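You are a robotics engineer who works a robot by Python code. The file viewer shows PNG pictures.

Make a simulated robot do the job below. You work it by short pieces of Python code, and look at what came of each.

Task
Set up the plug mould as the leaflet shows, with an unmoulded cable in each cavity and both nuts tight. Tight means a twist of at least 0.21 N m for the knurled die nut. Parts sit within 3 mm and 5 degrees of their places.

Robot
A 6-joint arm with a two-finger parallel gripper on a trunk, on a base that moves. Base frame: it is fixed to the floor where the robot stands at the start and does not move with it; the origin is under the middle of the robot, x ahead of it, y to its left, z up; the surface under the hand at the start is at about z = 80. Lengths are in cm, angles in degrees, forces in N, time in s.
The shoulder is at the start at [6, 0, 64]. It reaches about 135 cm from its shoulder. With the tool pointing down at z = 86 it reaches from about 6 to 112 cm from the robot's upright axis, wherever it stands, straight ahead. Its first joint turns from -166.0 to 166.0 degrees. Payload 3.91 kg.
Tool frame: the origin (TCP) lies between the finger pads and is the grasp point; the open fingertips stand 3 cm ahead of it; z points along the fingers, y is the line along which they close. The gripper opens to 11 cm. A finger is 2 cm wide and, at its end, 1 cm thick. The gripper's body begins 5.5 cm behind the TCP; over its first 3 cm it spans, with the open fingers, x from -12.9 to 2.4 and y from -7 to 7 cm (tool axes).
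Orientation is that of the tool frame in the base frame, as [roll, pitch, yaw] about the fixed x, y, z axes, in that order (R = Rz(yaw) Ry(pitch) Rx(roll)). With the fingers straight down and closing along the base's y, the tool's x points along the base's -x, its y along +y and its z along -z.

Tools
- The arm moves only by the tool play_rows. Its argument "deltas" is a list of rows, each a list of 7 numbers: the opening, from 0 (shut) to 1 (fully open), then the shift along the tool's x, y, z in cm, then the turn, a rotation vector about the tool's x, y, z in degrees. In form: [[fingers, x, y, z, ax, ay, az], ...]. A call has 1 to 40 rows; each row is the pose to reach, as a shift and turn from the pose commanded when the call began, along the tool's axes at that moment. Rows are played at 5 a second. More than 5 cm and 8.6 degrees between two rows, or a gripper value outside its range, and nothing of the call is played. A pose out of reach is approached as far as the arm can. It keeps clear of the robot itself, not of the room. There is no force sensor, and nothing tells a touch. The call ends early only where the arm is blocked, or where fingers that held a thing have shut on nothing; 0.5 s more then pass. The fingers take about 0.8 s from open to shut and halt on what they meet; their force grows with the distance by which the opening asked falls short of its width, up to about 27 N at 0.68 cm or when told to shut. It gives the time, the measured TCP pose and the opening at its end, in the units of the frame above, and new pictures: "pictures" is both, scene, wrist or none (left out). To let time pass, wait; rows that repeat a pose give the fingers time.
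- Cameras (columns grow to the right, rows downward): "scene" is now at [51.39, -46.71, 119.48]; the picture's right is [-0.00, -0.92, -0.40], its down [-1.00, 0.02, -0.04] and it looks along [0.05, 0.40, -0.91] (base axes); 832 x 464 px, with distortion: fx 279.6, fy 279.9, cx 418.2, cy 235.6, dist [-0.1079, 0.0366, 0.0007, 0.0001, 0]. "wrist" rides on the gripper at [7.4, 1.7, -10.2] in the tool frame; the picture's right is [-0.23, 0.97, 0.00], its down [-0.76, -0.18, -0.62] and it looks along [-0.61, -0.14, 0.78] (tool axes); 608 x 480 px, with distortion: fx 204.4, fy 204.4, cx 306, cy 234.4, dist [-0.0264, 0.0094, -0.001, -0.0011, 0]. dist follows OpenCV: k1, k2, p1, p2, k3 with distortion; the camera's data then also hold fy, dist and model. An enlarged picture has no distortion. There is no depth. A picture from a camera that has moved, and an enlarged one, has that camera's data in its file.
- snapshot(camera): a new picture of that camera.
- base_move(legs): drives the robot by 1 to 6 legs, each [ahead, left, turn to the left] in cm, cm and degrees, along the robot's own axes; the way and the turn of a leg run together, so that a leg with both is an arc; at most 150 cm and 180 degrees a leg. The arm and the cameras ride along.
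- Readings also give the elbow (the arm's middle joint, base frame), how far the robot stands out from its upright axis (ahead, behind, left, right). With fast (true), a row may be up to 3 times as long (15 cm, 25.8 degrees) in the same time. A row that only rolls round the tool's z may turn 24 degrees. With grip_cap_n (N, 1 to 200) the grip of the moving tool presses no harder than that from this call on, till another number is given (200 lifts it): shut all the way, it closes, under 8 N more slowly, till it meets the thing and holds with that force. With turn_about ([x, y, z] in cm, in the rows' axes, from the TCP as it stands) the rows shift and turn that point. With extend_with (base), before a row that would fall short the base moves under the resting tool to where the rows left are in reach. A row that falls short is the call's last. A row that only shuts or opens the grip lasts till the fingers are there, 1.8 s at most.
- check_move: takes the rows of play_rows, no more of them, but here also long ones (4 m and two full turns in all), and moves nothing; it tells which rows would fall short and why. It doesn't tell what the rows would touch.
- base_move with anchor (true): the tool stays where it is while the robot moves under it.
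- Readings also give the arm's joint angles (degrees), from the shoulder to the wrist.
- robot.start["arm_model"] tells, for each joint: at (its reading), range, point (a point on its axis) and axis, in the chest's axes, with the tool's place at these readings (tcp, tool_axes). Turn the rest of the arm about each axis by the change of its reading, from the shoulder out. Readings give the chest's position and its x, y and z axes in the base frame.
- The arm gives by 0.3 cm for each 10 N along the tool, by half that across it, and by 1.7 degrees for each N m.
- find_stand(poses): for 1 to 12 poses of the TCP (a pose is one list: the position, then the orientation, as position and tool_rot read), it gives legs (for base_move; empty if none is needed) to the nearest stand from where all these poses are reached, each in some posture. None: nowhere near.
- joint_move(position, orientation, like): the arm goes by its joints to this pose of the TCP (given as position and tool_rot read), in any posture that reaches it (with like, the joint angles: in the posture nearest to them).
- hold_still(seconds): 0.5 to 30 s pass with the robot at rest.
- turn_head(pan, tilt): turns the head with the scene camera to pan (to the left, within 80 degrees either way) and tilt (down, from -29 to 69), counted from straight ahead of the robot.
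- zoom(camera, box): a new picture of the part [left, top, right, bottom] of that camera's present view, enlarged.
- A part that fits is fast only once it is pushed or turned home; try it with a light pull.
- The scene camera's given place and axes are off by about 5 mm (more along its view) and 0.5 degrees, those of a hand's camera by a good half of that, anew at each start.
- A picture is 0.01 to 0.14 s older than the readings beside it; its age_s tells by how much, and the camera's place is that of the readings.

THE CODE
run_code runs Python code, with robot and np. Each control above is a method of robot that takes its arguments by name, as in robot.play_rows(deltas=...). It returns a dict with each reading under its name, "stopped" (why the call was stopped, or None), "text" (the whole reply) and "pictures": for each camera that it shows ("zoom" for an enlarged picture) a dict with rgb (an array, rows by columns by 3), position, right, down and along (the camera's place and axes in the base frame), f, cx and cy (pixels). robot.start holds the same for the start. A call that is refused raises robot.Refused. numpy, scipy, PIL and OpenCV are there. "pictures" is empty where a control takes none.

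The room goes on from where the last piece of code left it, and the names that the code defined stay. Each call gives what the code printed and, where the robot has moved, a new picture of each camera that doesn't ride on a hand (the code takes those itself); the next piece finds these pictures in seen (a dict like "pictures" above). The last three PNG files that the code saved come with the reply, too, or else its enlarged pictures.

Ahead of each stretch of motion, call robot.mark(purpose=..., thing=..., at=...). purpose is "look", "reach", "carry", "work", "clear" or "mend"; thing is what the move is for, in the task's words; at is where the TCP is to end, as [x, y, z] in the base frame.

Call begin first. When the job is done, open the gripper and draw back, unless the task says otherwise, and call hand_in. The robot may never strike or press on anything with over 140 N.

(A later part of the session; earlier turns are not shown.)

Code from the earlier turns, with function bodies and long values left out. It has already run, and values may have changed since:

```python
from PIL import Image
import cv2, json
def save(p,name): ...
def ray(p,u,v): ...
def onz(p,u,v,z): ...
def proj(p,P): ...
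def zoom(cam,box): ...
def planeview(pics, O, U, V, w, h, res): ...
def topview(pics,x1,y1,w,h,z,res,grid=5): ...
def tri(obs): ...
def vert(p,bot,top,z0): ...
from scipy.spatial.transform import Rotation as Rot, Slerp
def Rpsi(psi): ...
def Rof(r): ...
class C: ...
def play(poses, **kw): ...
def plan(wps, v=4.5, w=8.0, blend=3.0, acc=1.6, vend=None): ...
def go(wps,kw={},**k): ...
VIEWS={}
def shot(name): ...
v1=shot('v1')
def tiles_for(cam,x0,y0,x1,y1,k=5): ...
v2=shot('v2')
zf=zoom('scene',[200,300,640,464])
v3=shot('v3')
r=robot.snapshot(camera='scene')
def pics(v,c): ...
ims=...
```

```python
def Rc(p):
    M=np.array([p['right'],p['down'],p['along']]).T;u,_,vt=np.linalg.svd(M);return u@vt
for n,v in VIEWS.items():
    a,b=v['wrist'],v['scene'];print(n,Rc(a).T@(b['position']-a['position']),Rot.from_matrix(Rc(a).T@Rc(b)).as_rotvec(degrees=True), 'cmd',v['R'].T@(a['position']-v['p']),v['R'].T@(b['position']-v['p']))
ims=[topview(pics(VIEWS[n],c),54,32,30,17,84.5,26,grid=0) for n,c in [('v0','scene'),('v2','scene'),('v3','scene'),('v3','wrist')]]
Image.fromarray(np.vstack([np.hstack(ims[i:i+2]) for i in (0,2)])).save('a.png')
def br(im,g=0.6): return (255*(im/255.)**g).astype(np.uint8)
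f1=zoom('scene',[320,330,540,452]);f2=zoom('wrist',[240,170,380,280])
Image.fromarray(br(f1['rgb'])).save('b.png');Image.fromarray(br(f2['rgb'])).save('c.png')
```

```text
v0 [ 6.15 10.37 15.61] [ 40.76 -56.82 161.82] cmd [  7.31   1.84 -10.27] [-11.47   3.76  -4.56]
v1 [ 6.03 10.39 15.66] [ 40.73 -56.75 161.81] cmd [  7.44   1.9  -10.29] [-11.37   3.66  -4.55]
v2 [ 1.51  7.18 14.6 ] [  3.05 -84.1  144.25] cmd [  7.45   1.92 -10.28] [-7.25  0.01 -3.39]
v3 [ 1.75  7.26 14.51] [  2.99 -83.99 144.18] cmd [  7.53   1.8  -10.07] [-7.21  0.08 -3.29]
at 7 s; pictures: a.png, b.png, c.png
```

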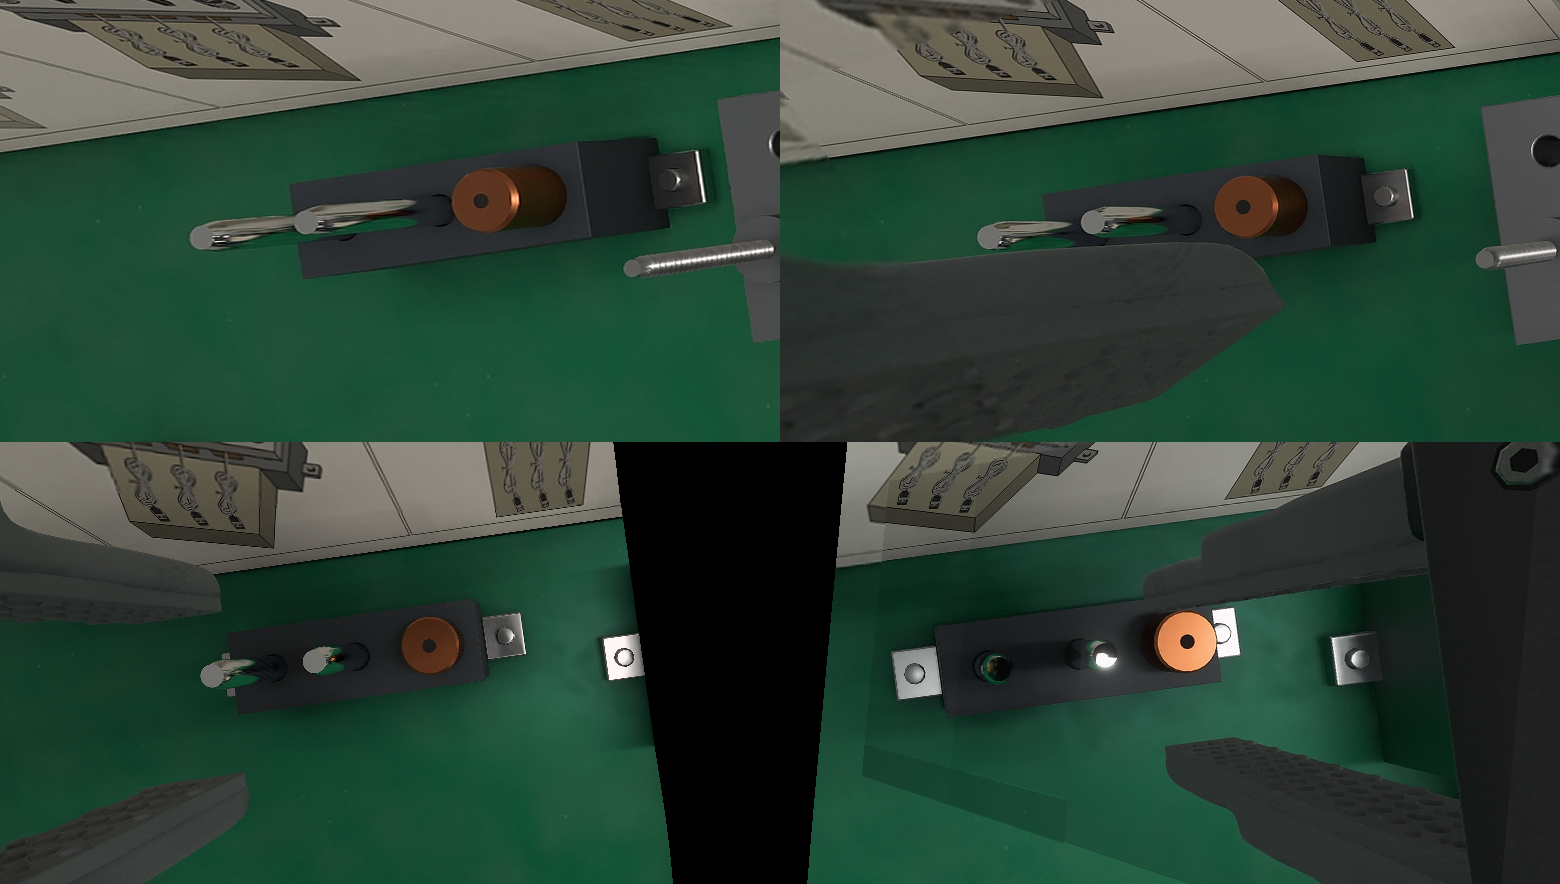

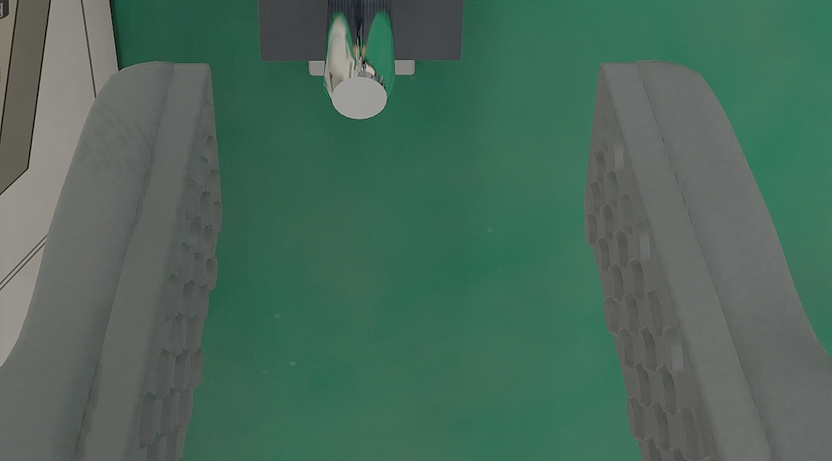

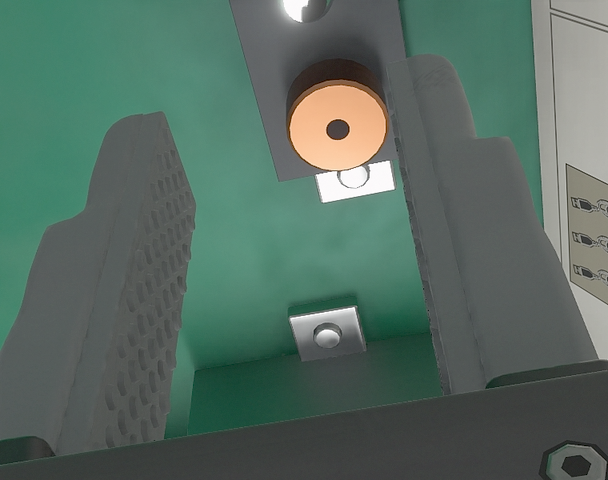

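```python
from scipy.optimize import least_squares
OBS=[] # (view,cam,name,ray in cam frame)
def add_top(vn,c,x1,y1,z,res,off,d):
    p=VIEWS[vn][c]
    for n,(u,v) in d.items():
        P=np.array([x1-(v-off[1])/res,y1-(u-off[0])/res,z]);q=Rc(p).T@(P-p['position']);OBS.append((vn,c,n,q/np.linalg.norm(q)))
def add_px(vn,c,p,d):
    for n,(u,v) in d.items(): OBS.append((vn,c,n,Rc(p).T@ray(p,u,v)))
m=(56,8,84.5,26)
add_top('v0','scene',*m,(0,0),dict(BL=(94,152),BR=(719,61),FR=(754,301),FL=(129,394),holeL=(162,196),holeR=(664,123),studL=(9,320),studR=(578,236),p1BL=(243,198),p1BR=(328,186),p1FR=(349,328),p1FL=(264,340),p2BL=(373,179),p2BR=(458,167),p2FR=(479,309),p2FL=(394,322),p3BL=(503,160),p3BR=(589,148),p3FR=(610,290),p3FL=(524,303)))
add_top('v0','wrist',*m,(780,0),dict(BR=(1498,58),FR=(1532,303),holeR=(1442,120),studR=(1363,177),p1BL=(1016,194),p2BL=(1148,175),p2BR=(1234,163),p2FL=(1168,321),p3BL=(1280,157),p3BR=(1366,145),p3FL=(1300,302)))
add_top('v1','scene',*m,(0,442),dict(BL=(83,584),BR=(691,495),FR=(726,731),holeL=(150,628),holeR=(639,556),studR=(674,673),p1BL=(228,629),p1BR=(312,617),p1FR=(333,757),p1FL=(249,769),p2BL=(356,610),p2BR=(439,598),p2FR=(460,739),p2FL=(376,751),p3BL=(483,592),p3BR=(566,580),p3FR=(587,720),p3FL=(504,732)))
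add_top('v1','wrist',*m,(780,442),dict(BL=(844,588),BR=(1473,499),FR=(1508,745),FL=(878,833),holeL=(912,633),holeR=(1419,562),studL=(921,710),studR=(1512,627),p1BL=(993,634),p1BR=(1080,622),p1FR=(1100,768),p1FL=(1014,780),p2BL=(1125,616),p2BR=(1211,604),p2FR=(1232,750),p2FL=(1146,762),p3BL=(1257,598),p3BR=(1342,586),p3FR=(1363,732),p3FL=(1277,744)))
add_top('v2','scene',*m,(0,884),dict(BL=(77,1043),FR=(720,1192),FL=(112,1281),holeL=(144,1087),holeR=(634,1016),studL=(82,1195),studR=(677,1109),p1BL=(222,1088),p1BR=(306,1076),p1FR=(326,1216),p1FL=(243,1229),p2BL=(350,1069),p2BR=(433,1058),p2FR=(454,1199),p2FL=(371,1211),p3BL=(478,1052),p3BR=(561,1040),p3FR=(582,1181),p3FL=(498,1193)))
m=(54,32,84.5,26)
add_top('v0','scene',*m,(0,0),dict(pin2=(202,237),pin1=(306,221),bush=(480,201),rBR=(579,142),rFR=(591,237),rBL=(289,184),rFL=(302,279),bolt=(670,180)))
add_top('v2','scene',*m,(780,0),dict(pin2=(990,237),pin1=(1093,221),bush=(1243,207),rBR=(1318,155),rBL=(1043,194),bolt=(1384,196)))
add_top('v3','scene',*m,(0,442),dict(pin2=(213,676),pin1=(316,661),bush=(429,646),rBL=(227,633),rFL=(238,714),bolt=(505,636),mbolt=(624,657)))
add_top('v3','wrist',*m,(780,442),dict(pin1=(1104,655),bush=(1187,641),rFR=(1222,680),mbolt=(1360,659),bolt=(1222,633)))
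FING=[('scene',Rc(f1).T@ray(f1,209,64),(-1,1.76)),('scene',Rc(f1).T@ray(f1,601,63),(-1,-1.76)),('wrist',Rc(f2).T@ray(f2,162,111),(1,-1.76)),('wrist',Rc(f2).T@ray(f2,387,63),(1,1.76))]
def mkey(vn,c): return 'w' if c=='wrist' else ('a' if vn in('v0','v1') else 'b')
def BA(verbose=True):
    global MOUNT,NOM,PT,POSE
    vs=[n for n in VIEWS if any(o[0]==n for o in OBS)]
    NOM={}
    for k in 'wab':
        L=[(Rof(v['r']),np.array(v['r']['position']),v[c]) for n,v in VIEWS.items() for c in('scene','wrist') if mkey(n,c)==k]
        NOM[k]=(np.mean([R.T@(p['position']-t) for R,t,p in L],0),Rot.from_matrix([R.T@Rc(p) for R,t,p in L]).mean().as_matrix())
    P0={n:toolpose(n) for n in vs}
    names=sorted({o[2] for o in OBS})
    X0=[]
    for n in names:
        A=np.zeros((3,3));b=np.zeros(3)
        for vn,c,nn,q in OBS:
            if nn==n: p=VIEWS[vn][c];d=Rc(p)@q;M=np.eye(3)-np.outer(d,d);A+=M;b+=M@p['position']
        X0.append(np.linalg.solve(A,b))
    flat=[i for i,n in enumerate(names) if n in('BL','BR','FL','FR','holeL','holeR') or (n[0]=='p' and n[1] in '123')]
    def unpack(x):
        M={k:(NOM[k][0]+NOM[k][1]@x[6*i:6*i+3],NOM[k][1]@Rot.from_rotvec(x[6*i+3:6*i+6],degrees=True).as_matrix()) for i,k in enumerate('wab')}
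        o=19;T={n:(P0[n][0]+x[o+6*i:o+6*i+3],Rot.from_rotvec(x[o+6*i+3:o+6*i+6],degrees=True).as_matrix()@P0[n][1]) for i,n in enumerate(vs)}
        return M,T,x[o+6*len(vs):].reshape(-1,3)
    def res(x):
        M,T,X=unpack(x);r=[]
        for vn,c,n,q in OBS:
            t,R=T[vn];mt,mR=M[mkey(vn,c)];d=mR.T@(R.T@(X[names.index(n)]-t)-mt);r+=list((d-q*(d@q))/0.025)
        for c,q,(s,y) in FING:
            mt,mR=M[mkey('v3',c)];d=mR.T@(np.array([s*x[18],y,3.0])-mt);r+=list((d-q*(d@q))/0.04)
        r+=list(x[0:3]/0.25)+list(x[3:6]/0.3)+list(x[6:9]/0.5)+list(x[9:12]/0.5)+list((x[12:15]-x[6:9])/0.07)+list((x[15:18]-x[9:12])/0.1)
        for i in range(len(vs)): r+=list(x[19+6*i:22+6*i]/0.05)+list(x[22+6*i:25+6*i]/0.08)
        z=X[flat,2];r+=list((z-z.mean())/0.02)
        return np.array(r)
    x0=np.r_[np.zeros(18),0.7,np.zeros(6*len(vs)),np.ravel(X0)]
    s=least_squares(res,x0,loss='soft_l1',f_scale=2)
    MOUNT,POSE,X=unpack(s.x);PT=dict(zip(names,X))
    if verbose:
        print('rms',np.sqrt(np.mean(s.fun[:3*len(OBS)]**2))*0.025,'w',s.x[18]);print(s.x[:18].reshape(3,6));print(s.x[19:19+6*len(vs)].reshape(-1,6));print('fing',s.fun[3*len(OBS):3*len(OBS)+3*len(FING)]*0.04)
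        for n in names: print(n,PT[n])
def toolpose(n):
    v=VIEWS[n];Rs=[Rof(v['r'])]+[Rc(v[c])@NOM[mkey(n,c)][1].T for c in('scene','wrist')]
    R=Rot.from_matrix(Rs).mean().as_matrix()
    ts=[np.array(v['r']['position'])]+[v[c]['position']-R@NOM[mkey(n,c)][0] for c in('scene','wrist')]
    return np.mean(ts,0),R
BA()
```

```text
rms 0.011490922431870507 w 1.2113067117240812
[[-0.24 -0.18  0.25  0.03  0.29 -0.13]
 [-0.13 -0.02 -0.44  0.15  0.34  0.11]
 [-0.24 -0.14 -0.46  0.19  0.35  0.13]]
[[ 0.01  0.    0.02  0.01 -0.03  0.  ]
 [-0.04  0.01 -0.02 -0.    0.01  0.  ]
 [-0.02 -0.03 -0.04  0.    0.03 -0.02]
 [ 0.05  0.01  0.03  0.01 -0.01  0.04]]
fing [ 0.01 -0.01  0.01 -0.04 -0.    0.01  0.05 -0.02  0.   -0.1   0.02  0.02]
BL [50.36  5.6  83.63]
BR [ 53.92 -19.03  83.62]
FL [40.76  4.22 83.64]
FR [ 44.33 -20.42  83.63]
bolt [46.79 12.51 80.27]
bush [46.33 15.72 83.14]
holeL [48.6   2.92 83.63]
holeR [ 51.46 -16.9   83.65]
mbolt [45.63  6.24 80.49]
p1BL [48.54 -0.24 83.64]
p1BR [49.02 -3.64 83.65]
p1FL [42.86 -1.08 83.64]
p1FR [43.35 -4.45 83.64]
p2BL [49.29 -5.4  83.65]
p2BR [49.76 -8.76 83.65]
p2FL [43.58 -6.23 83.65]
p2FR [44.06 -9.6  83.65]
p3BL [ 50.01 -10.56  83.65]
p3BR [ 50.49 -13.92  83.64]
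p3FL [ 44.32 -11.38  83.65]
p3FR [ 44.8  -14.76  83.64]
pin1 [45.79 19.69 84.68]
pin2 [45.19 23.67 84.66]
rBL [46.88 25.89 81.76]
rBR [48.57 14.07 81.72]
rFL [42.94 25.42 81.73]
rFR [44.66 13.44 81.8 ]
studL [44.64  2.34 87.9 ]
studR [ 47.5  -17.46  87.96]
at 7 s; pictures: none, as the robot has not moved
```

```python
def tcam(p,c,k=None):
    mt,mR=MOUNT[k or ('w' if c=='wrist' else 'b')];q=dict(p);q.update(position=mt,right=mR[:,0],down=mR[:,1],along=mR[:,2]);return q
a,b=tcam(f1,'scene'),tcam(f2,'wrist')
for s,w in [((222,212),(387,63)),((585,212),(162,111)),((601,63),(196,207))]: print(tri([(a,*s),(b,*w)]))
def ony(p,u,v,y):
    d=ray(p,u,v);return p['position']+d*(y-p['position'][1])/d[1]
print(MOUNT['b'][0],MOUNT['w'][0])
print(ony(a,209,64,1.76),ony(a,601,63,-1.76),ony(a,222,212,1.76),ony(a,585,212,-1.76),ony(b,162,111,-1.76),ony(b,196,207,-1.76))
Image.fromarray(br(v2['fz']['rgb'])).save('a.png')
```

```text
(array([1.06, 1.85, 3.32]), array([0.02, 0.02]))
(array([ 1.06, -1.9 ,  3.3 ]), array([0., 0.]))
(array([-0.91, -1.9 ,  3.31]), array([0., 0.]))
[-7.67  0.31 -3.72] [ 7.37  1.63 -9.92]
[-1.25  1.76  2.94] [-1.32 -1.76  2.88] [0.66 1.76 2.99] [ 0.48 -1.76  2.84] [ 1.31 -1.76  2.78] [-0.59 -1.76  2.8 ]
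at 7 s; pictures: a.png
```

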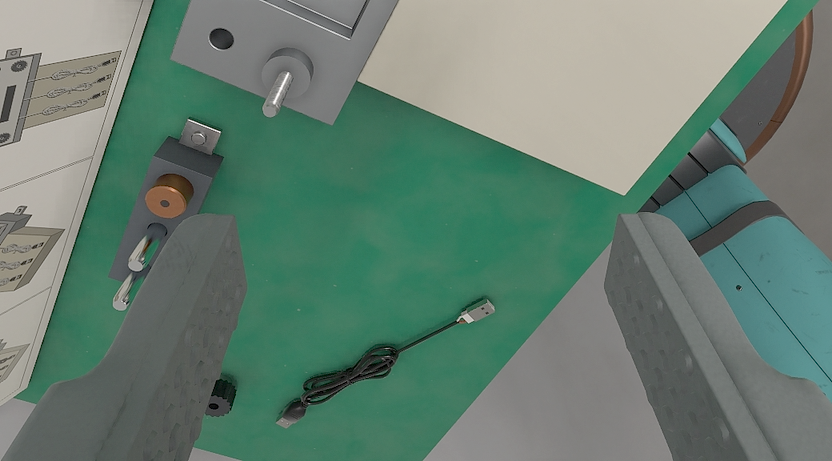

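```python
FING=[('scene',Rc(f1).T@ray(f1,*uv),q) for uv,q in [((209,64),(-1,1.88)),((601,63),(-1,-1.88)),((222,212),(1,1.88)),((585,212),(1,-1.88))]]+[('wrist',Rc(f2).T@ray(f2,*uv),q) for uv,q in [((162,111),(1,-1.88)),((387,63),(1,1.88)),((196,207),(-1,-1.88))]]
BA()
def wcam(vn,c,p):
    t,R=POSE[vn] if vn in POSE else toolpose(vn);mt,mR=MOUNT[mkey(vn,c)];M=R@mR;q=dict(p);q.update(position=t+R@mt,right=M[:,0],down=M[:,1],along=M[:,2]);return q
def cp(vn,c): return [wcam(vn,c,p) for p in pics(VIEWS[vn],c)]
for n in POSE: print(n,POSE[n][0]-VIEWS[n]['p'],Rot.from_matrix(POSE[n][1]@VIEWS[n]['R'].T).as_rotvec(degrees=True))
ims=[topview(cp('v3',c),49,26,13,6,z,80,grid=1) for c,z in [('scene',PT['pin1'][2]),('wrist',PT['pin1'][2]),('scene',PT['rBL'][2]),('wrist',PT['rBL'][2])]]
Image.fromarray(br(np.vstack([np.hstack(ims[i:i+2]) for i in (0,2)]))).save('a.png')
```

```text
rms 0.011360618533513665 w 0.983729461195678
[[-0.19  0.07  0.04  0.05  0.26 -0.14]
 [-0.27 -0.07 -0.72  0.15  0.36  0.12]
 [-0.28 -0.11 -0.78  0.15  0.39  0.15]]
[[ 0.01  0.01  0.02  0.01 -0.02  0.  ]
 [-0.03 -0.   -0.03 -0.01  0.01  0.01]
 [-0.03 -0.02 -0.04  0.    0.03 -0.02]
 [ 0.05  0.02  0.05  0.01 -0.02  0.04]]
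fing [-0.01 -0.   -0.    0.01 -0.   -0.   -0.02  0.   -0.   -0.   -0.01  0.    0.   -0.   -0.   -0.01  0.01  0.   -0.    0.   -0.  ]
BL [50.4   5.53 83.98]
BR [ 53.95 -19.06  83.97]
FL [40.81  4.15 83.98]
FR [ 44.37 -20.45  83.98]
bolt [46.83 12.45 80.6 ]
bush [46.37 15.66 83.47]
holeL [48.63  2.85 83.98]
holeR [ 51.49 -16.93  84.  ]
mbolt [45.67  6.18 80.82]
p1BL [48.58 -0.3  83.99]
p1BR [49.06 -3.69 84.  ]
p1FL [42.91 -1.13 83.99]
p1FR [43.39 -4.5  83.99]
p2BL [49.32 -5.46 84.  ]
p2BR [49.79 -8.81 84.  ]
p2FL [43.62 -6.28 84.  ]
p2FR [44.11 -9.65 84.  ]
p3BL [ 50.04 -10.61  84.  ]
p3BR [ 50.52 -13.96  83.99]
p3FL [ 44.36 -11.42  84.  ]
p3FR [ 44.84 -14.8   83.99]
pin1 [45.83 19.63 85.01]
pin2 [45.24 23.62 84.98]
rBL [46.92 25.85 82.08]
rBR [48.61 14.   82.05]
rFL [42.98 25.37 82.05]
rFR [44.7  13.38 82.13]
studL [44.69  2.28 88.24]
studR [ 47.54 -17.49  88.31]
v0 [ 0.02 -0.    0.05] [-0.04 -0.06  0.01]
v1 [-0.12  0.06  0.03] [-0.08 -0.04 -0.09]
v2 [-0.1   0.04  0.03] [-0.17  0.05 -0.08]
v3 [-0.    0.17 -0.07] [-0.17  0.2  -0.1 ]
at 7 s; pictures: none, as the robot has not moved
```

View /workdir/runs/start0/a.png

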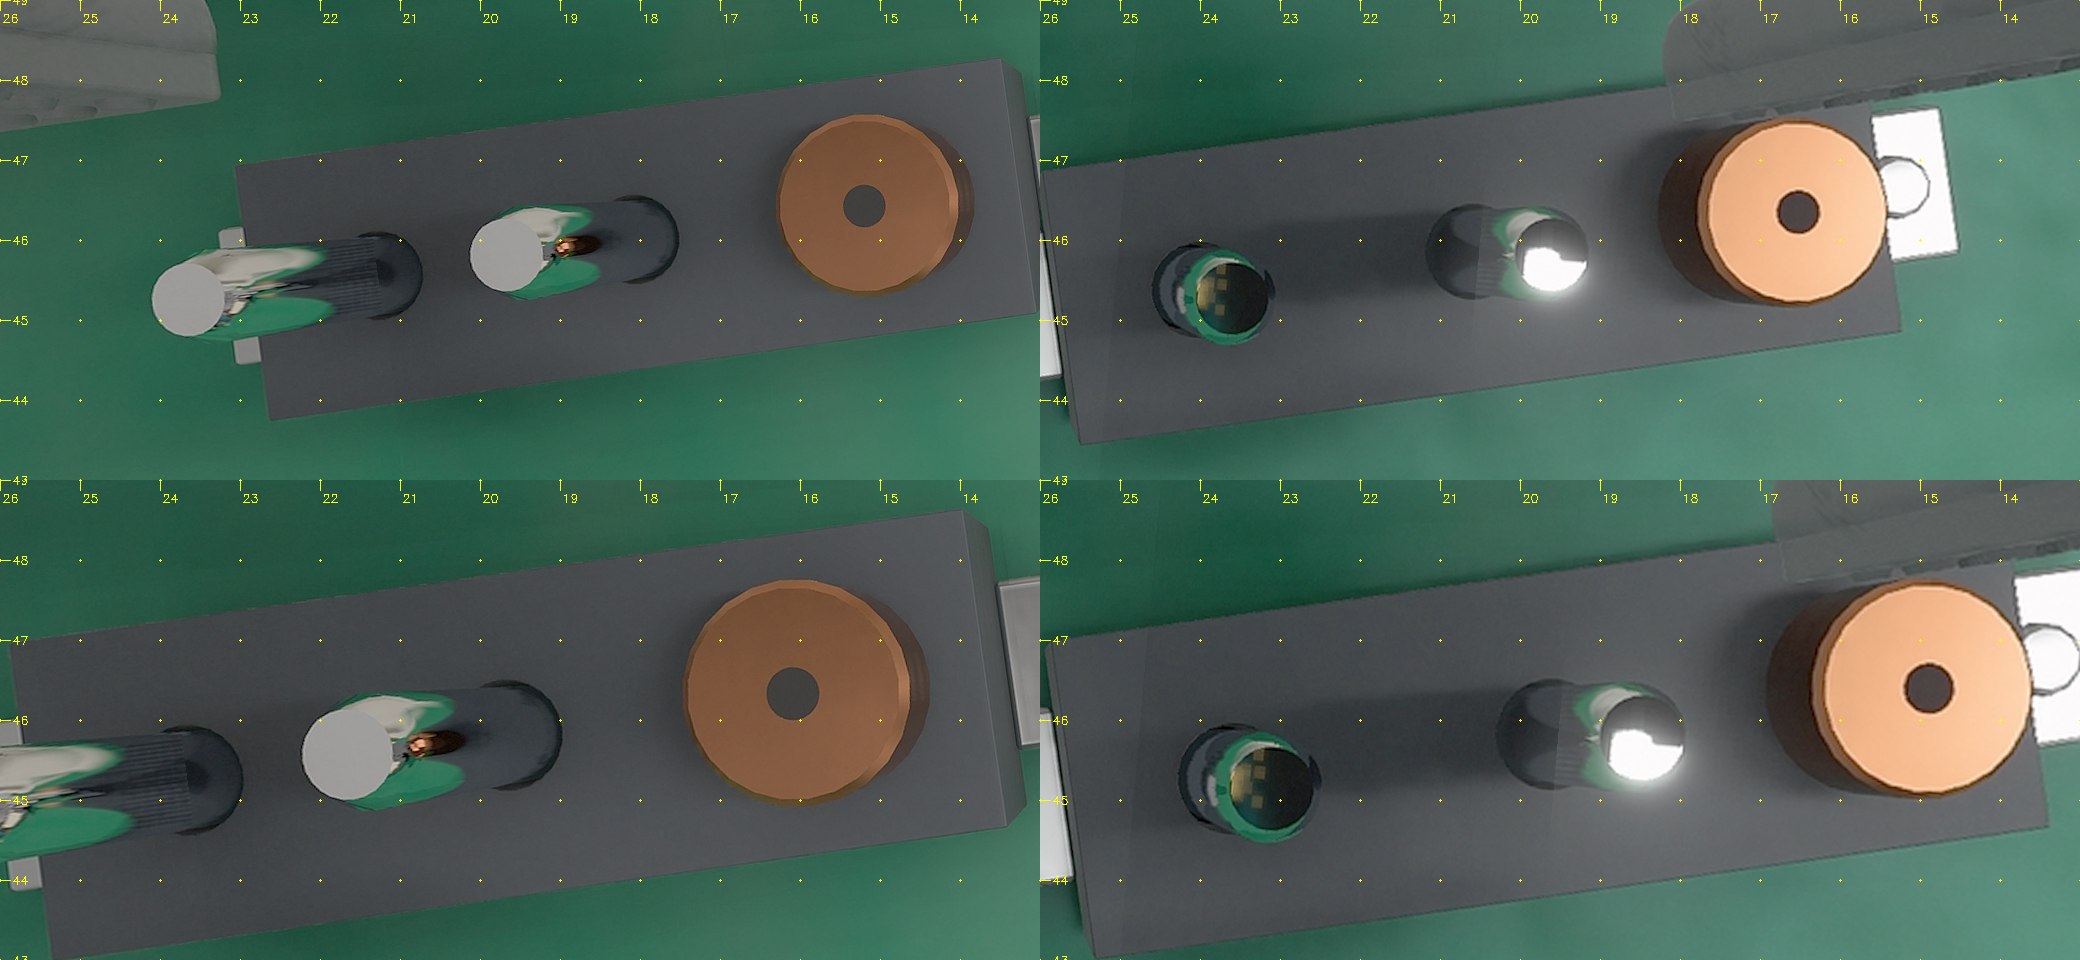

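```python
ang=np.degrees(np.arctan2(*(PT['holeR']-PT['holeL'])[:2]*[1,-1]));print(ang)
E1=np.array([np.cos(np.radians(ang)),np.sin(np.radians(ang)),0]);E2=np.array([-E1[1],E1[0],0]);EZ=np.array([0,0,1.])
def at(P,z): return np.array([P[0],P[1],z],float)
def grip(g,**kw): return play([(C.p,C.R,g)],**kw)
def mark(purpose,thing,p): robot.mark(purpose=purpose,thing=thing,at=[round(float(a),2) for a in p])
NS=[0]
def show(im):
    NS[0]+=1;Image.fromarray(im).save('s%03d.png'%NS[0])
RP=Rpsi(ang-90)
mark('reach','guide pin',at(PT['pin1'],86.4))
go([(at(PT['pin1'],89.5),RP,3),(at(PT['pin1'],86.4),RP,3)],v=3)
grip(0)
```

```text
8.214123579950558
t 9.4 pos [45.82, 19.65, 86.54] err [-0.01  0.02  0.14] rot err [-0.23  0.17  0.09] gap 2.98 j6 108.2
t 10.0 pos [45.83, 19.67, 86.52] err [-0.    0.04  0.12] rot err [-0.24  0.27  0.09] gap 1.07 j6 108.3
at 10 s; pictures: scene
```

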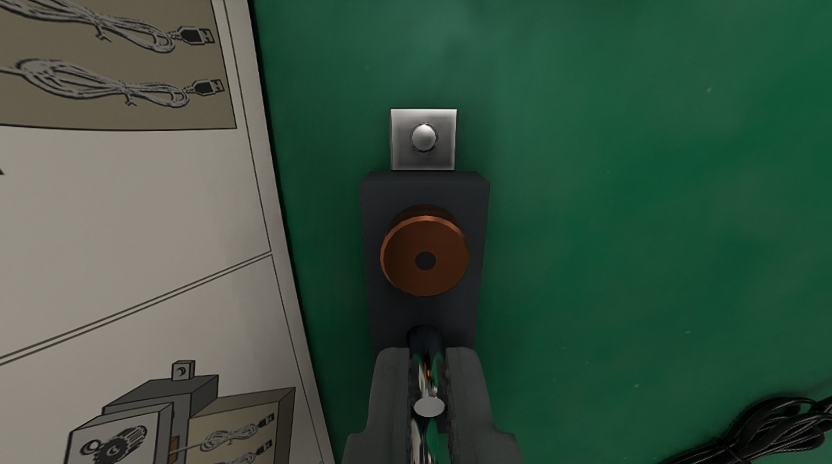

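```python
mark('carry','guide pin',at(PT['holeR'],87.9))
go([(at(PT['pin1'],94),RP,0),(at(PT['holeR'],94),RP,0),(at(PT['holeR'],91.0),RP,0)],blend=3.5)
def look(name,P=None,ks=5,kw=6):
    v=shot(name)
    if P is None: P=C.p-5*EZ
    add_zoom(name,P,ks,kw);return v
def add_zoom(name,P,ks=5,kw=6):
    v=VIEWS[name];out=[]
    for c,k in(('scene',ks),('wrist',kw)):
        if not k: continue
        H,W=v[c]['rgb'].shape[:2];u=proj(wcam(name,c,v[c]),P);w,h=W/k,H/k
        x=np.clip(u[0]-w/2,0,W-w);y=np.clip(u[1]-h/2,0,H-h)
        z=zoom(c,[x,y,x+w,y+h]);v.setdefault(c[0]+'z',[]).append(z);out.append(wcam(name,c,z))
    return out
def pair(name,i=-1,g=0.7):
    a,b=cp(name,'scene')[i],cp(name,'wrist')[i]
    im=np.zeros((480,832+608,3),np.uint8);im[:a['rgb'].shape[0],:a['rgb'].shape[1]]=a['rgb'];im[:b['rgb'].shape[0],832:832+b['rgb'].shape[1]]=b['rgb'];show(br(im,g));return a,b
look('v4',at(PT['holeR'],85.5));a,b=pair('v4')
print(proj(a,PT['holeR']),proj(b,PT['holeR'])+[832,0],toolpose('v4')[0]-C.p)
```

```text
t 13.8 pos [51.47, -16.8, 91.18] err [-0.02  0.13  0.18] rot err [-0.14  0.28  0.09] gap 1.07 j6 61.5
[411.26 126.83] [1135.36  196.44] [-0.09  0.14  0.16]
at 14 s; pictures: scene, s001.png
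```

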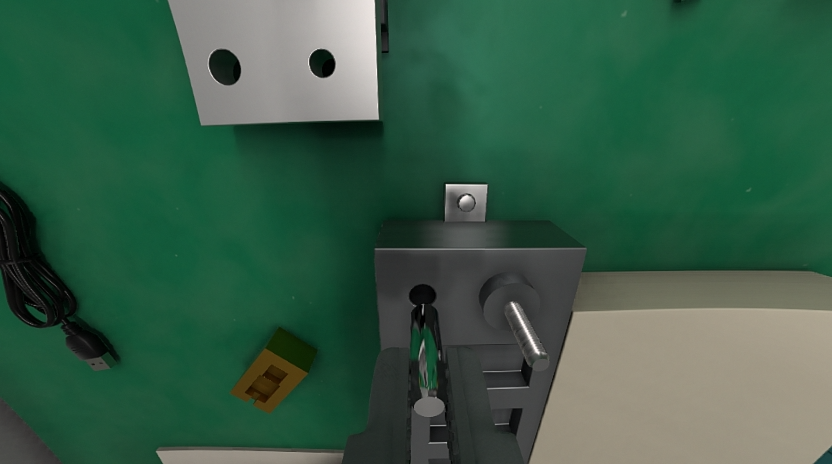

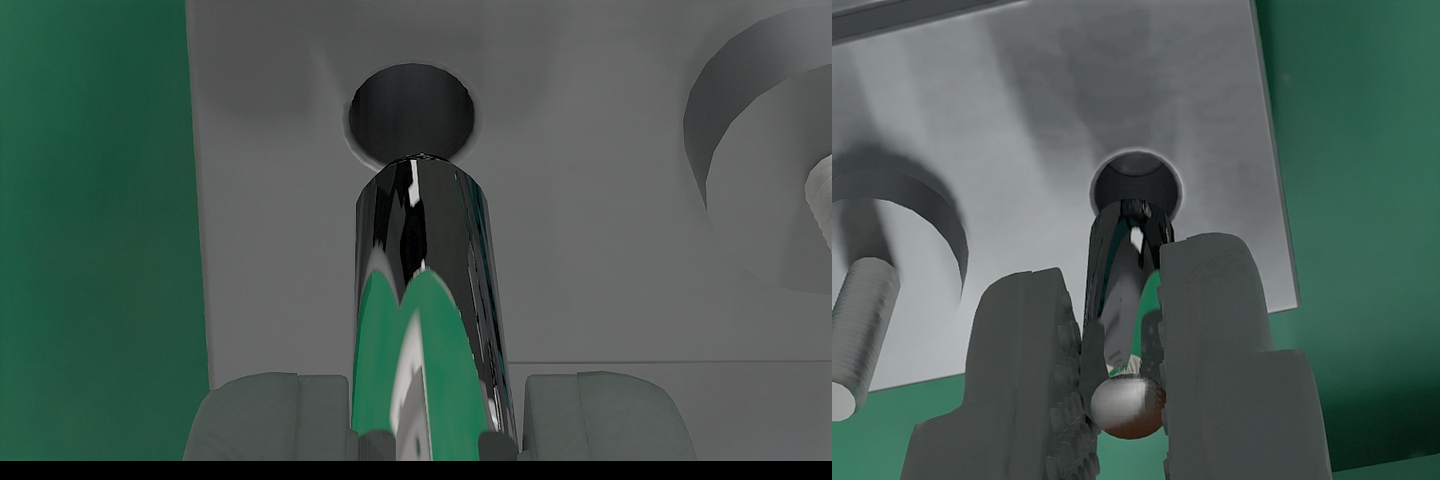

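```python
def circ(c,r,n=48,R=None):
    t=np.linspace(0,2*np.pi,n+1);q=np.c_[np.cos(t),np.sin(t),0*t]*r
    return np.array(c)+(q if R is None else q@R.T)
def over(ps,curves,g=0.7):
    ims=[]
    for p in ps:
        im=br(p['rgb'],g).copy()
        for i,cv in enumerate(curves):
            uv=proj(p,np.array(cv));cv2.polylines(im,[np.round(uv*16).astype(np.int32)],False,[(255,0,0),(0,255,255),(255,255,0),(255,0,255)][i%4],1,cv2.LINE_AA,4)
        ims.append(np.pad(im,((0,480-im.shape[0]),(0,0),(0,0))))
    show(np.hstack(ims))
h=tri([(a,412,118),(b,304,193)]);print('hole',h,PT['holeR'])
tp=tri([(cp('v4','scene')[0],429,406.5),(b,296,407)]);print('top',tp)
for z in (84.6,84.8,85,85.2):
    p1,p2=onz(a,420,153,z),onz(b,302,198,z);print(z,(p1+p2)/2,np.linalg.norm(p1-p2))
```

```text
hole (array([ 51.49, -16.94,  83.85]), array([0.01, 0.01])) [ 51.49 -16.93  84.  ]
top (array([ 51.4 , -16.95,  89.69]), array([0.02, 0.02]))
84.6 [ 51.46 -16.87  84.6 ] 0.3720093817440595
84.8 [ 51.48 -16.9   84.8 ] 0.596069589563295
85 [ 51.5  -16.92  85.  ] 0.8220185821491681
85.2 [ 51.51 -16.95  85.2 ] 1.048636143519153
at 14 s; pictures: none, as the robot has not moved
```

```python
for z in (81.2,81.4,81.6,81.8,82): print(z,np.linalg.norm((onz(b,303,176,z)-h[0])[:2]))
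mark('work','guide pin',at(PT['holeR'],87.3))
r=go([(at(PT['holeR'],87.3)+[0.02,0,0],RP,0)],v=0.8,acc=0.4)
look('v5',at(PT['holeR'],85.0));a,b=pair('v5')
```

```text
81.2 0.8476843891650889
81.4 0.7634067886133583
81.6 0.679129472120015
81.8 0.5948525604192251
82 0.5105762539590674
t 15.5 pos [51.58, -16.78, 87.8] err [0.07 0.15 0.5 ] rot err [-0.21  0.07  0.09] gap 1.07 j6 61.6
at 15 s; pictures: scene, s002.png
```

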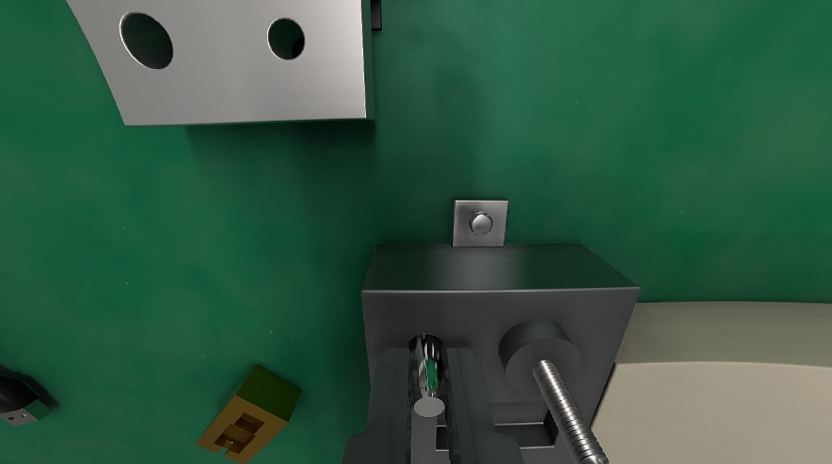

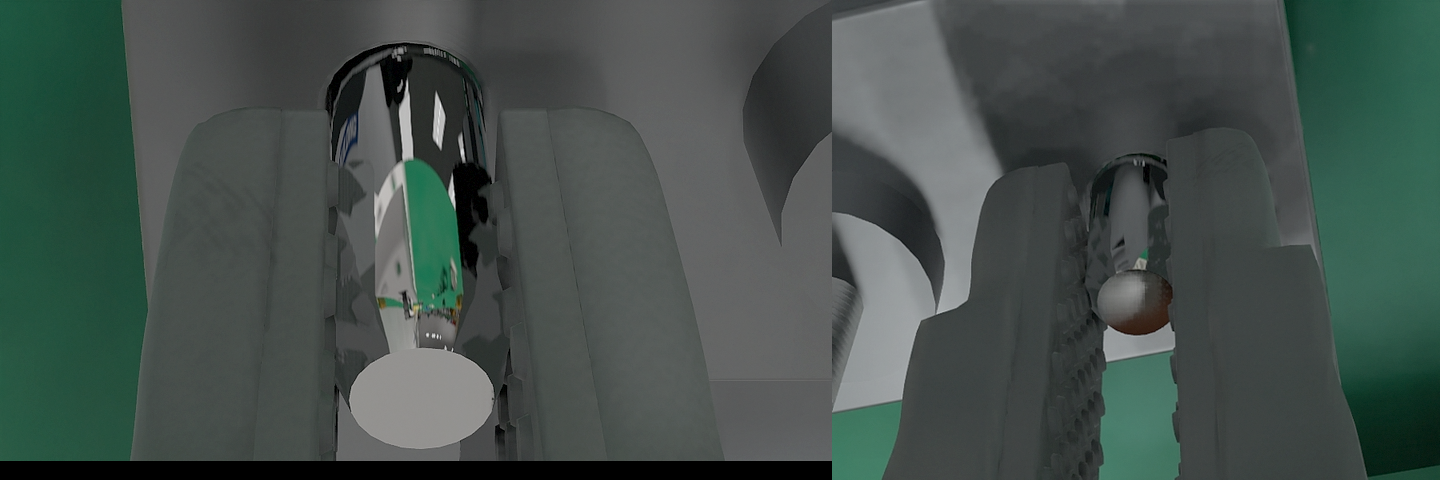

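```python
print(tri([(a,421,398),(b,304,302)]))
mark('clear','guide pin',at(C.p,93))
grip(2.8)
mark('reach','second guide pin',at(PT['pin2'],86.4))
go([(at(C.p,94),RP,3),(at(PT['pin2'],94),RP,3),(at(PT['pin2'],86.4)+[0,-0.1,0],RP,3)],blend=3.5,vend=1.0)
grip(0)
```

```text
(array([ 51.49, -16.94,  86.34]), array([0., 0.]))
t 16.0 pos [51.34, -16.74, 87.25] err [-0.17  0.19 -0.05] rot err [-0.23  0.17  0.09] gap 2.76 j6 61.6
t 19.9 pos [45.28, 23.65, 86.37] err [ 0.04  0.13 -0.03] rot err [-0.23  0.17  0.09] gap 3.05 j6 113.1
t 21.0 pos [45.29, 23.68, 86.35] err [ 0.05  0.16 -0.05] rot err [-0.33  0.15  0.09] gap 1.04 j6 113.1
at 21 s; pictures: scene
```

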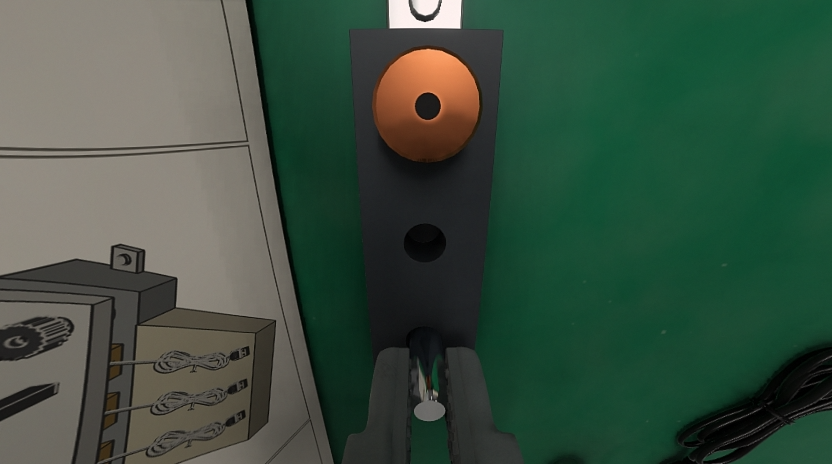

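```python
mark('carry','second guide pin',at(PT['holeL'],87.5))
q=PT['holeL']+[0,-0.03,0]
go([(at(C.p,93),RP,0),(at(q,93),RP,0),(at(q,90.6),RP,0)],blend=3.5)
look('v6',at(PT['holeL'],85.5));a,b=pair('v6')
print(proj(a,PT['holeL']),proj(b,PT['holeL'])+[832,0],toolpose('v6')[0]-C.p)
```

```text
t 23.6 pos [48.42, 2.89, 90.63] err [-0.21  0.07  0.03] rot err [-0.24  0.27  0.09] gap 1.04 j6 85.8
[413.45 116.7 ] [1134.41  193.34] [-0.24  0.11 -0.03]
at 24 s; pictures: scene, s003.png
```

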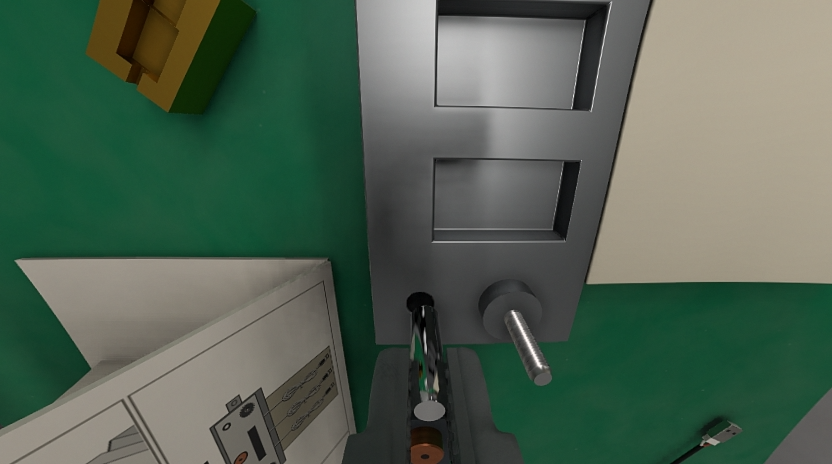

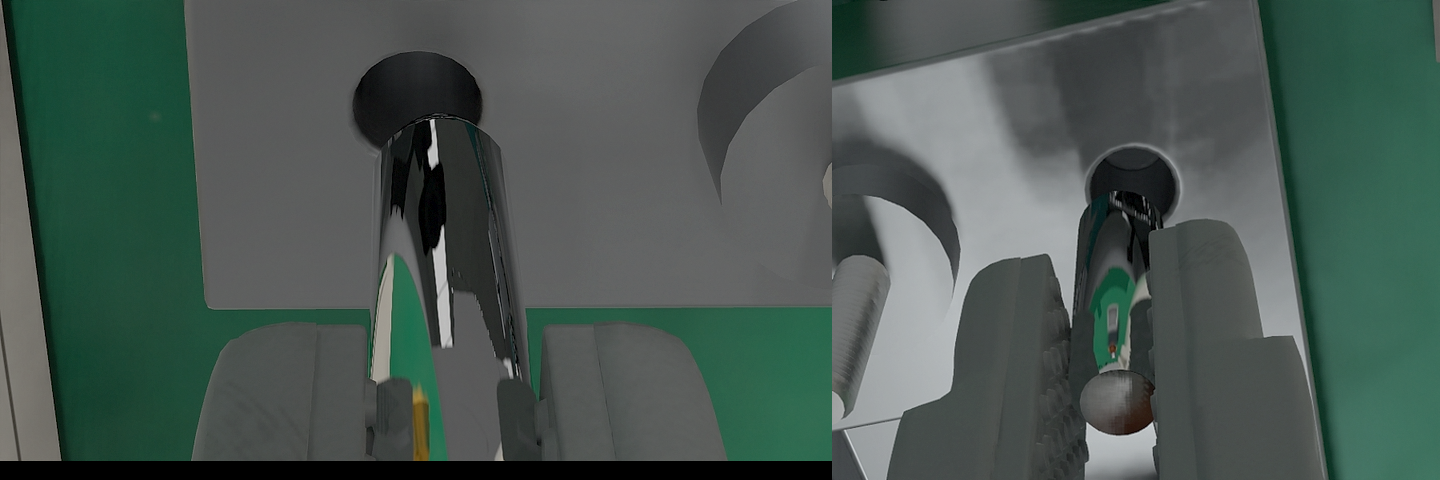

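```python
h=tri([(a,417,108),(b,302,189)]);print('hole',h,PT['holeL'])
tp=tri([(cp('v6','scene')[0],429.5,410.5),(b,286,402)]);print('top',tp)
for z in (84.4,84.6,84.8):
    p1,p2=onz(a,440,114,z),onz(b,293,190,z);print(z,(p1+p2)/2,np.linalg.norm(p1-p2))
```

```text
hole (array([48.61,  2.85, 83.83]), array([0.02, 0.02])) [48.63  2.85 83.98]
top (array([48.4 ,  2.74, 89.25]), array([0.01, 0.01]))
84.4 [48.48  2.8  84.4 ] 0.6128299457407814
84.6 [48.5   2.77 84.6 ] 0.8398927242916675
84.8 [48.51  2.75 84.8 ] 1.0684860482528231
at 24 s; pictures: none, as the robot has not moved
```

```python
add_zoom('v6',[60.3,-8,82],4,0)
q=C.p+[0.14,0.08,0]
mark('work','second guide pin',at(q,87.35))
r=go([(at(q,90.3),RP,0),(at(q,87.35),RP,0)],v=0.8,acc=0.3)
look('v7',at(PT['holeL'],85.0));a,b=pair('v7')
ims=[topview(cp(n,c),x+5,y+5,10,10,82.4,50,grid=1) for n,c,x,y in [('v2','scene',60,-8),('v0','scene',73,-34),('v0','scene',36,-36),('v0','scene',60,-8),('v0','wrist',73,-34),('v0','wrist',36,-36)]]
show(br(np.vstack([np.hstack(ims[i:i+3]) for i in (0,3)])))
```

```text
t 25.2 pos [48.73, 3.01, 87.59] err [-0.04  0.11  0.24] rot err [-0.24  0.27  0.09] gap 1.04 j6 85.9
at 25 s; pictures: scene, s004.png, s005.png
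```

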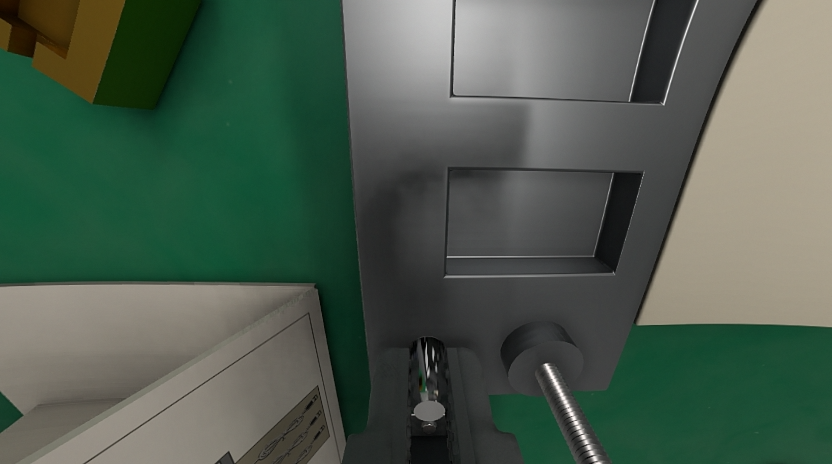

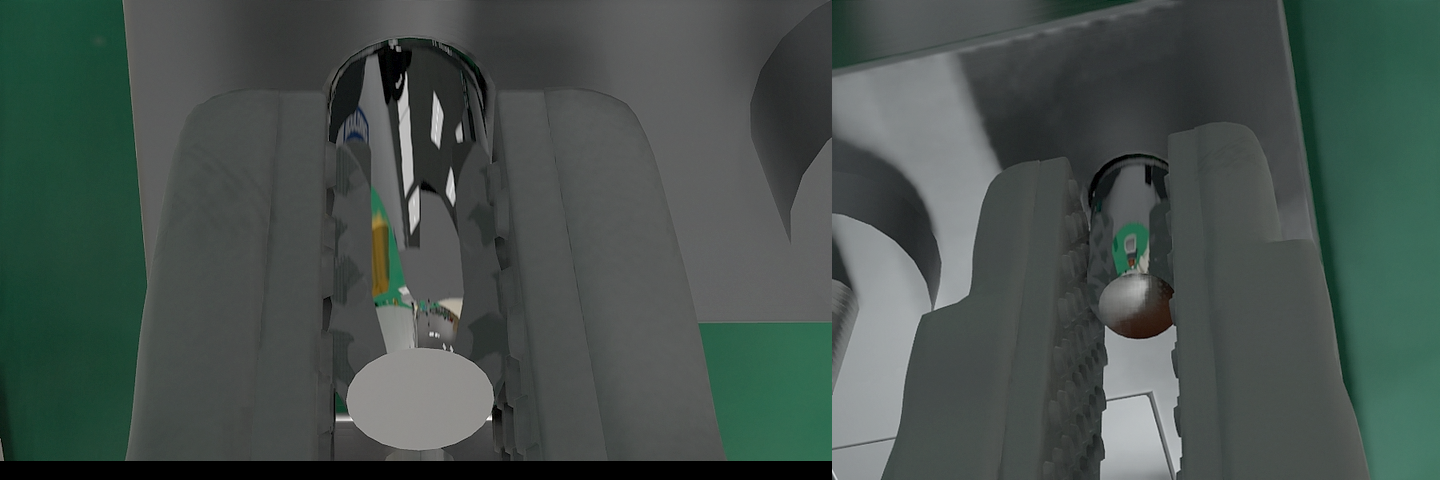

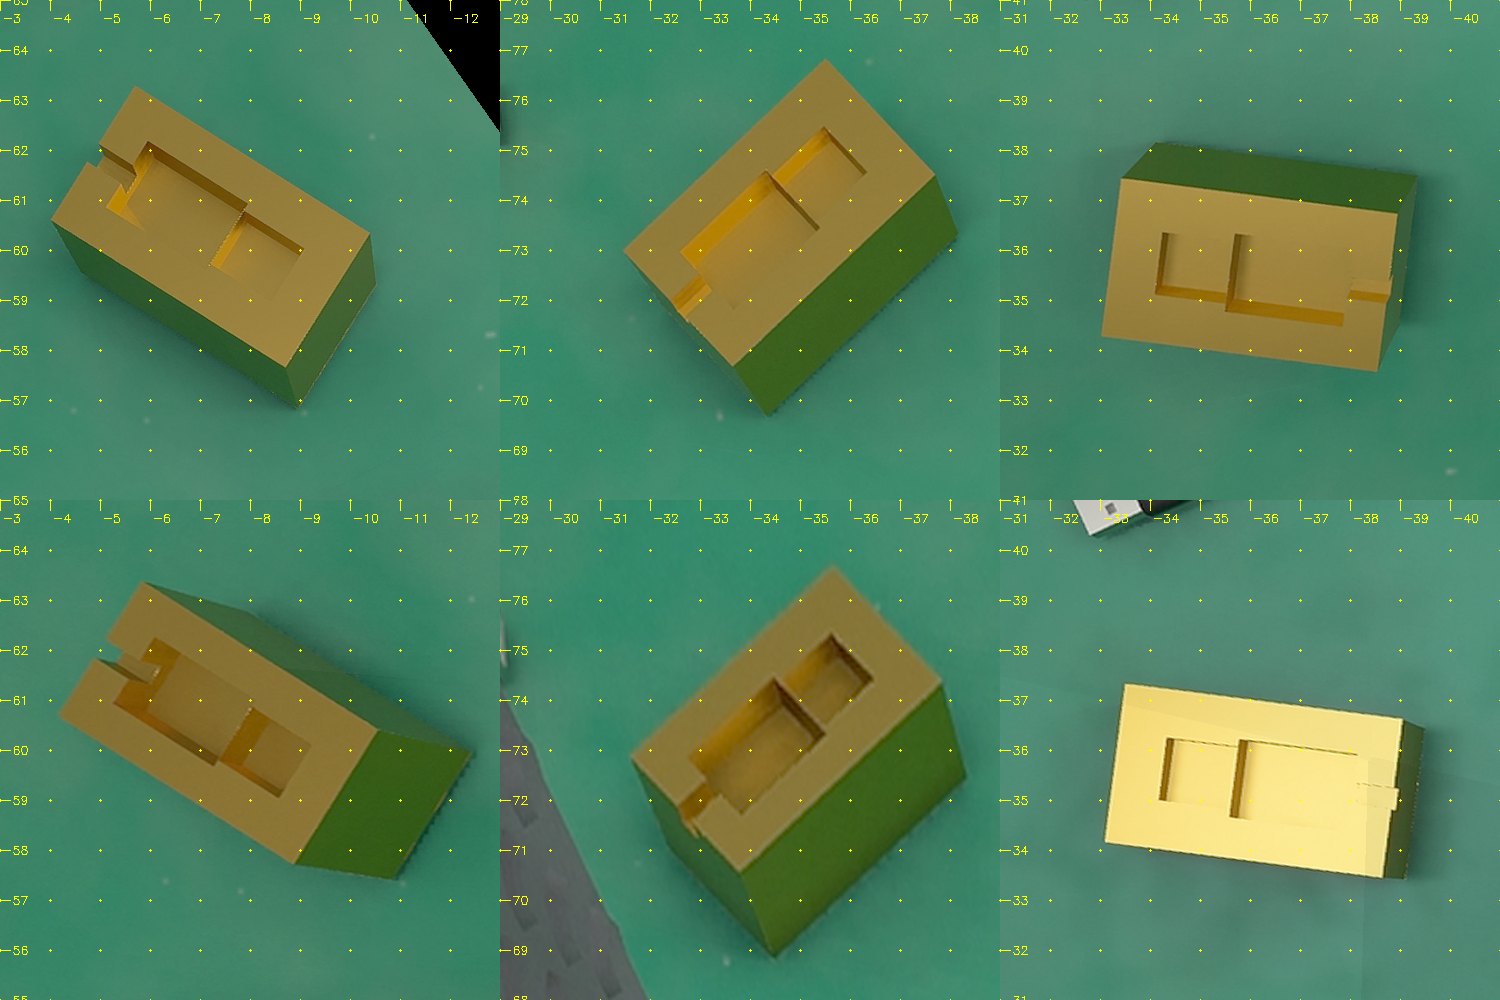

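```python
print(tri([(a,420,399),(b,305,306)]))
add_px('v4','scene',VIEWS['v4']['sz'][0],dict(holeR=(412,118)));add_px('v4','wrist',VIEWS['v4']['wz'][0],dict(holeR=(304,193),BR=(1301-832,307)))
add_px('v6','scene',VIEWS['v6']['sz'][0],dict(holeL=(417,108),BL=(205,309)));add_px('v6','wrist',VIEWS['v6']['wz'][0],dict(holeL=(302,189)))
add_px('v6','scene',VIEWS['v6']['scene'],dict(p1BR=(433,158),p1FR=(581,160),p1FL=(565.5,241),p1BL=(432,242),p2BL=(435,107),p2FL=(592,110),studL=(542,378.5)))
add_top('v2','scene',65,-3,82.4,50,(0,0),dict(A0=(135,86),A1=(370,234),A2=(286,367),A3=(51,219)))
add_top('v0','scene',65,-3,82.4,50,(0,500),dict(A0=(142,581),A1=(378,730),A2=(294,864),A3=(59,714)))
add_top('v0','scene',78,-29,82.4,50,(500,0),dict(B0=(624,250),B1=(825,58),B2=(935,174),B3=(733,366)))
add_top('v0','wrist',78,-29,82.4,50,(500,500),dict(B0=(630,756),B1=(833,564),B2=(942,680),B3=(740,872)))
add_top('v0','scene',41,-31,82.4,50,(1000,0),dict(C0=(1378,372),C1=(1101,336),C2=(1122,177),C3=(1398,214)))
add_top('v0','wrist',41,-31,82.4,50,(1000,500),dict(C0=(1383,878),C1=(1105,842),C2=(1126,684),C3=(1403,720)))
BA()
def rect(names):
    Q=np.array([PT[n] for n in names]);d=Q[1]+Q[2]-Q[0]-Q[3];return Q.mean(0),np.degrees(np.arctan2(d[1],d[0])),np.linalg.norm(d)/2,np.linalg.norm(Q[0]+Q[1]-Q[2]-Q[3])/2
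INS={k:rect([k+str(i) for i in range(4)]) for k in 'ABC'};print(INS)
POC={k:rect(['p%d%s'%(k,s) for s in('FL','BL','BR','FR')]) for k in (1,2,3)};print(POC)
p=cp('v6','scene')[0]
print(vert(p,(565.5,241),(552.5,229.5),84),vert(p,(581,160),(565,160),84))
```

```text
(array([48.66,  2.8 , 86.34]), array([0.01, 0.01]))
rms 0.013255990135711493 w 0.9770731236092406
[[-0.1   0.14  0.06  0.25  0.16 -0.14]
 [-0.25  0.01 -0.67  0.26  0.34 -0.  ]
 [-0.3  -0.09 -0.71  0.18  0.38  0.11]]
[[ 0.01 -0.02  0.03  0.   -0.06 -0.03]
 [-0.03  0.02 -0.02 -0.04 -0.01  0.03]
 [-0.01 -0.04 -0.07  0.02  0.08 -0.04]
 [ 0.04 -0.    0.01  0.01 -0.02  0.06]
 [-0.02  0.02  0.02  0.01  0.01 -0.01]
 [ 0.    0.02  0.01  0.02 -0.01 -0.  ]]
fing [-0.02 -0.01 -0.    0.02 -0.01 -0.   -0.03 -0.   -0.    0.01 -0.01  0.    0.   -0.   -0.   -0.    0.    0.   -0.   -0.   -0.  ]
A0 [63.71 -5.95 82.76]
A1 [ 60.72 -10.68  82.78]
A2 [58.04 -9.   82.77]
A3 [61.05 -4.26 82.72]
B0 [ 75.3 -30.4  79.6]
B1 [ 79.93 -34.58  79.04]
B2 [ 77.18 -37.04  79.31]
B3 [ 72.63 -32.84  79.84]
BL [50.42  5.58 83.9 ]
BR [ 53.99 -19.04  83.88]
C0 [ 33.34 -38.62  82.14]
C1 [ 34.05 -32.94  82.01]
C2 [ 37.26 -33.32  81.89]
C3 [ 36.53 -39.    82.06]
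FL [40.82  4.21 83.89]
FR [ 44.39 -20.43  83.89]
bolt [46.84 12.47 80.54]
bush [46.39 15.66 83.42]
holeL [48.65  2.89 83.9 ]
holeR [ 51.51 -16.9   83.91]
mbolt [45.69  6.18 80.72]
p1BL [48.6  -0.26 83.91]
p1BR [49.08 -3.64 83.91]
p1FL [42.92 -1.1  83.9 ]
p1FR [43.41 -4.46 83.91]
p2BL [49.34 -5.41 83.91]
p2BR [49.82 -8.78 83.92]
p2FL [43.63 -6.25 83.93]
p2FR [44.12 -9.62 83.92]
p3BL [ 50.06 -10.57  83.92]
p3BR [ 50.54 -13.93  83.9 ]
p3FL [ 44.38 -11.39  83.92]
p3FR [ 44.86 -14.77  83.91]
pin1 [45.85 19.61 84.97]
pin2 [45.25 23.61 84.94]
rBL [46.94 25.82 82.04]
rBR [48.63 14.01 82.01]
rFL [43.   25.37 81.99]
rFR [44.72 13.39 82.08]
studL [44.7   2.32 88.16]
studR [ 47.56 -17.46  88.23]
{'A': (array([60.88, -7.47, 82.76]), np.float64(-122.3609078757604), np.float64(5.604896647130356), np.float64(3.160632640481212)), 'B': (array([ 76.26, -33.71,  79.45]), np.float64(-42.42080702425175), np.float64(6.239583892604804), np.float64(3.6599012214374746)), 'C': (array([ 35.29, -35.97,  82.03]), np.float64(82.77802192965044), np.float64(5.728266197439702), np.float64(3.2241651711222823))}
{1: (array([46.  , -2.37, 83.91]), np.float64(8.354993682098849), np.float64(5.736285232221422), np.float64(3.4100675142104366)), 2: (array([46.73, -7.51, 83.92]), np.float64(8.385697759586272), np.float64(5.763443717278139), np.float64(3.3972268514767032)), 3: (array([ 47.46, -12.66,  83.91]), np.float64(8.290284917965298), np.float64(5.747048660212862), np.float64(3.402293459017986))}
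(array([42.98, -1.14, 84.  ]), array([42.96, -1.18, 82.69])) (array([43.47, -4.47, 84.  ]), array([43.48, -4.33, 82.84]))
at 25 s; pictures: none, as the robot has not moved
```

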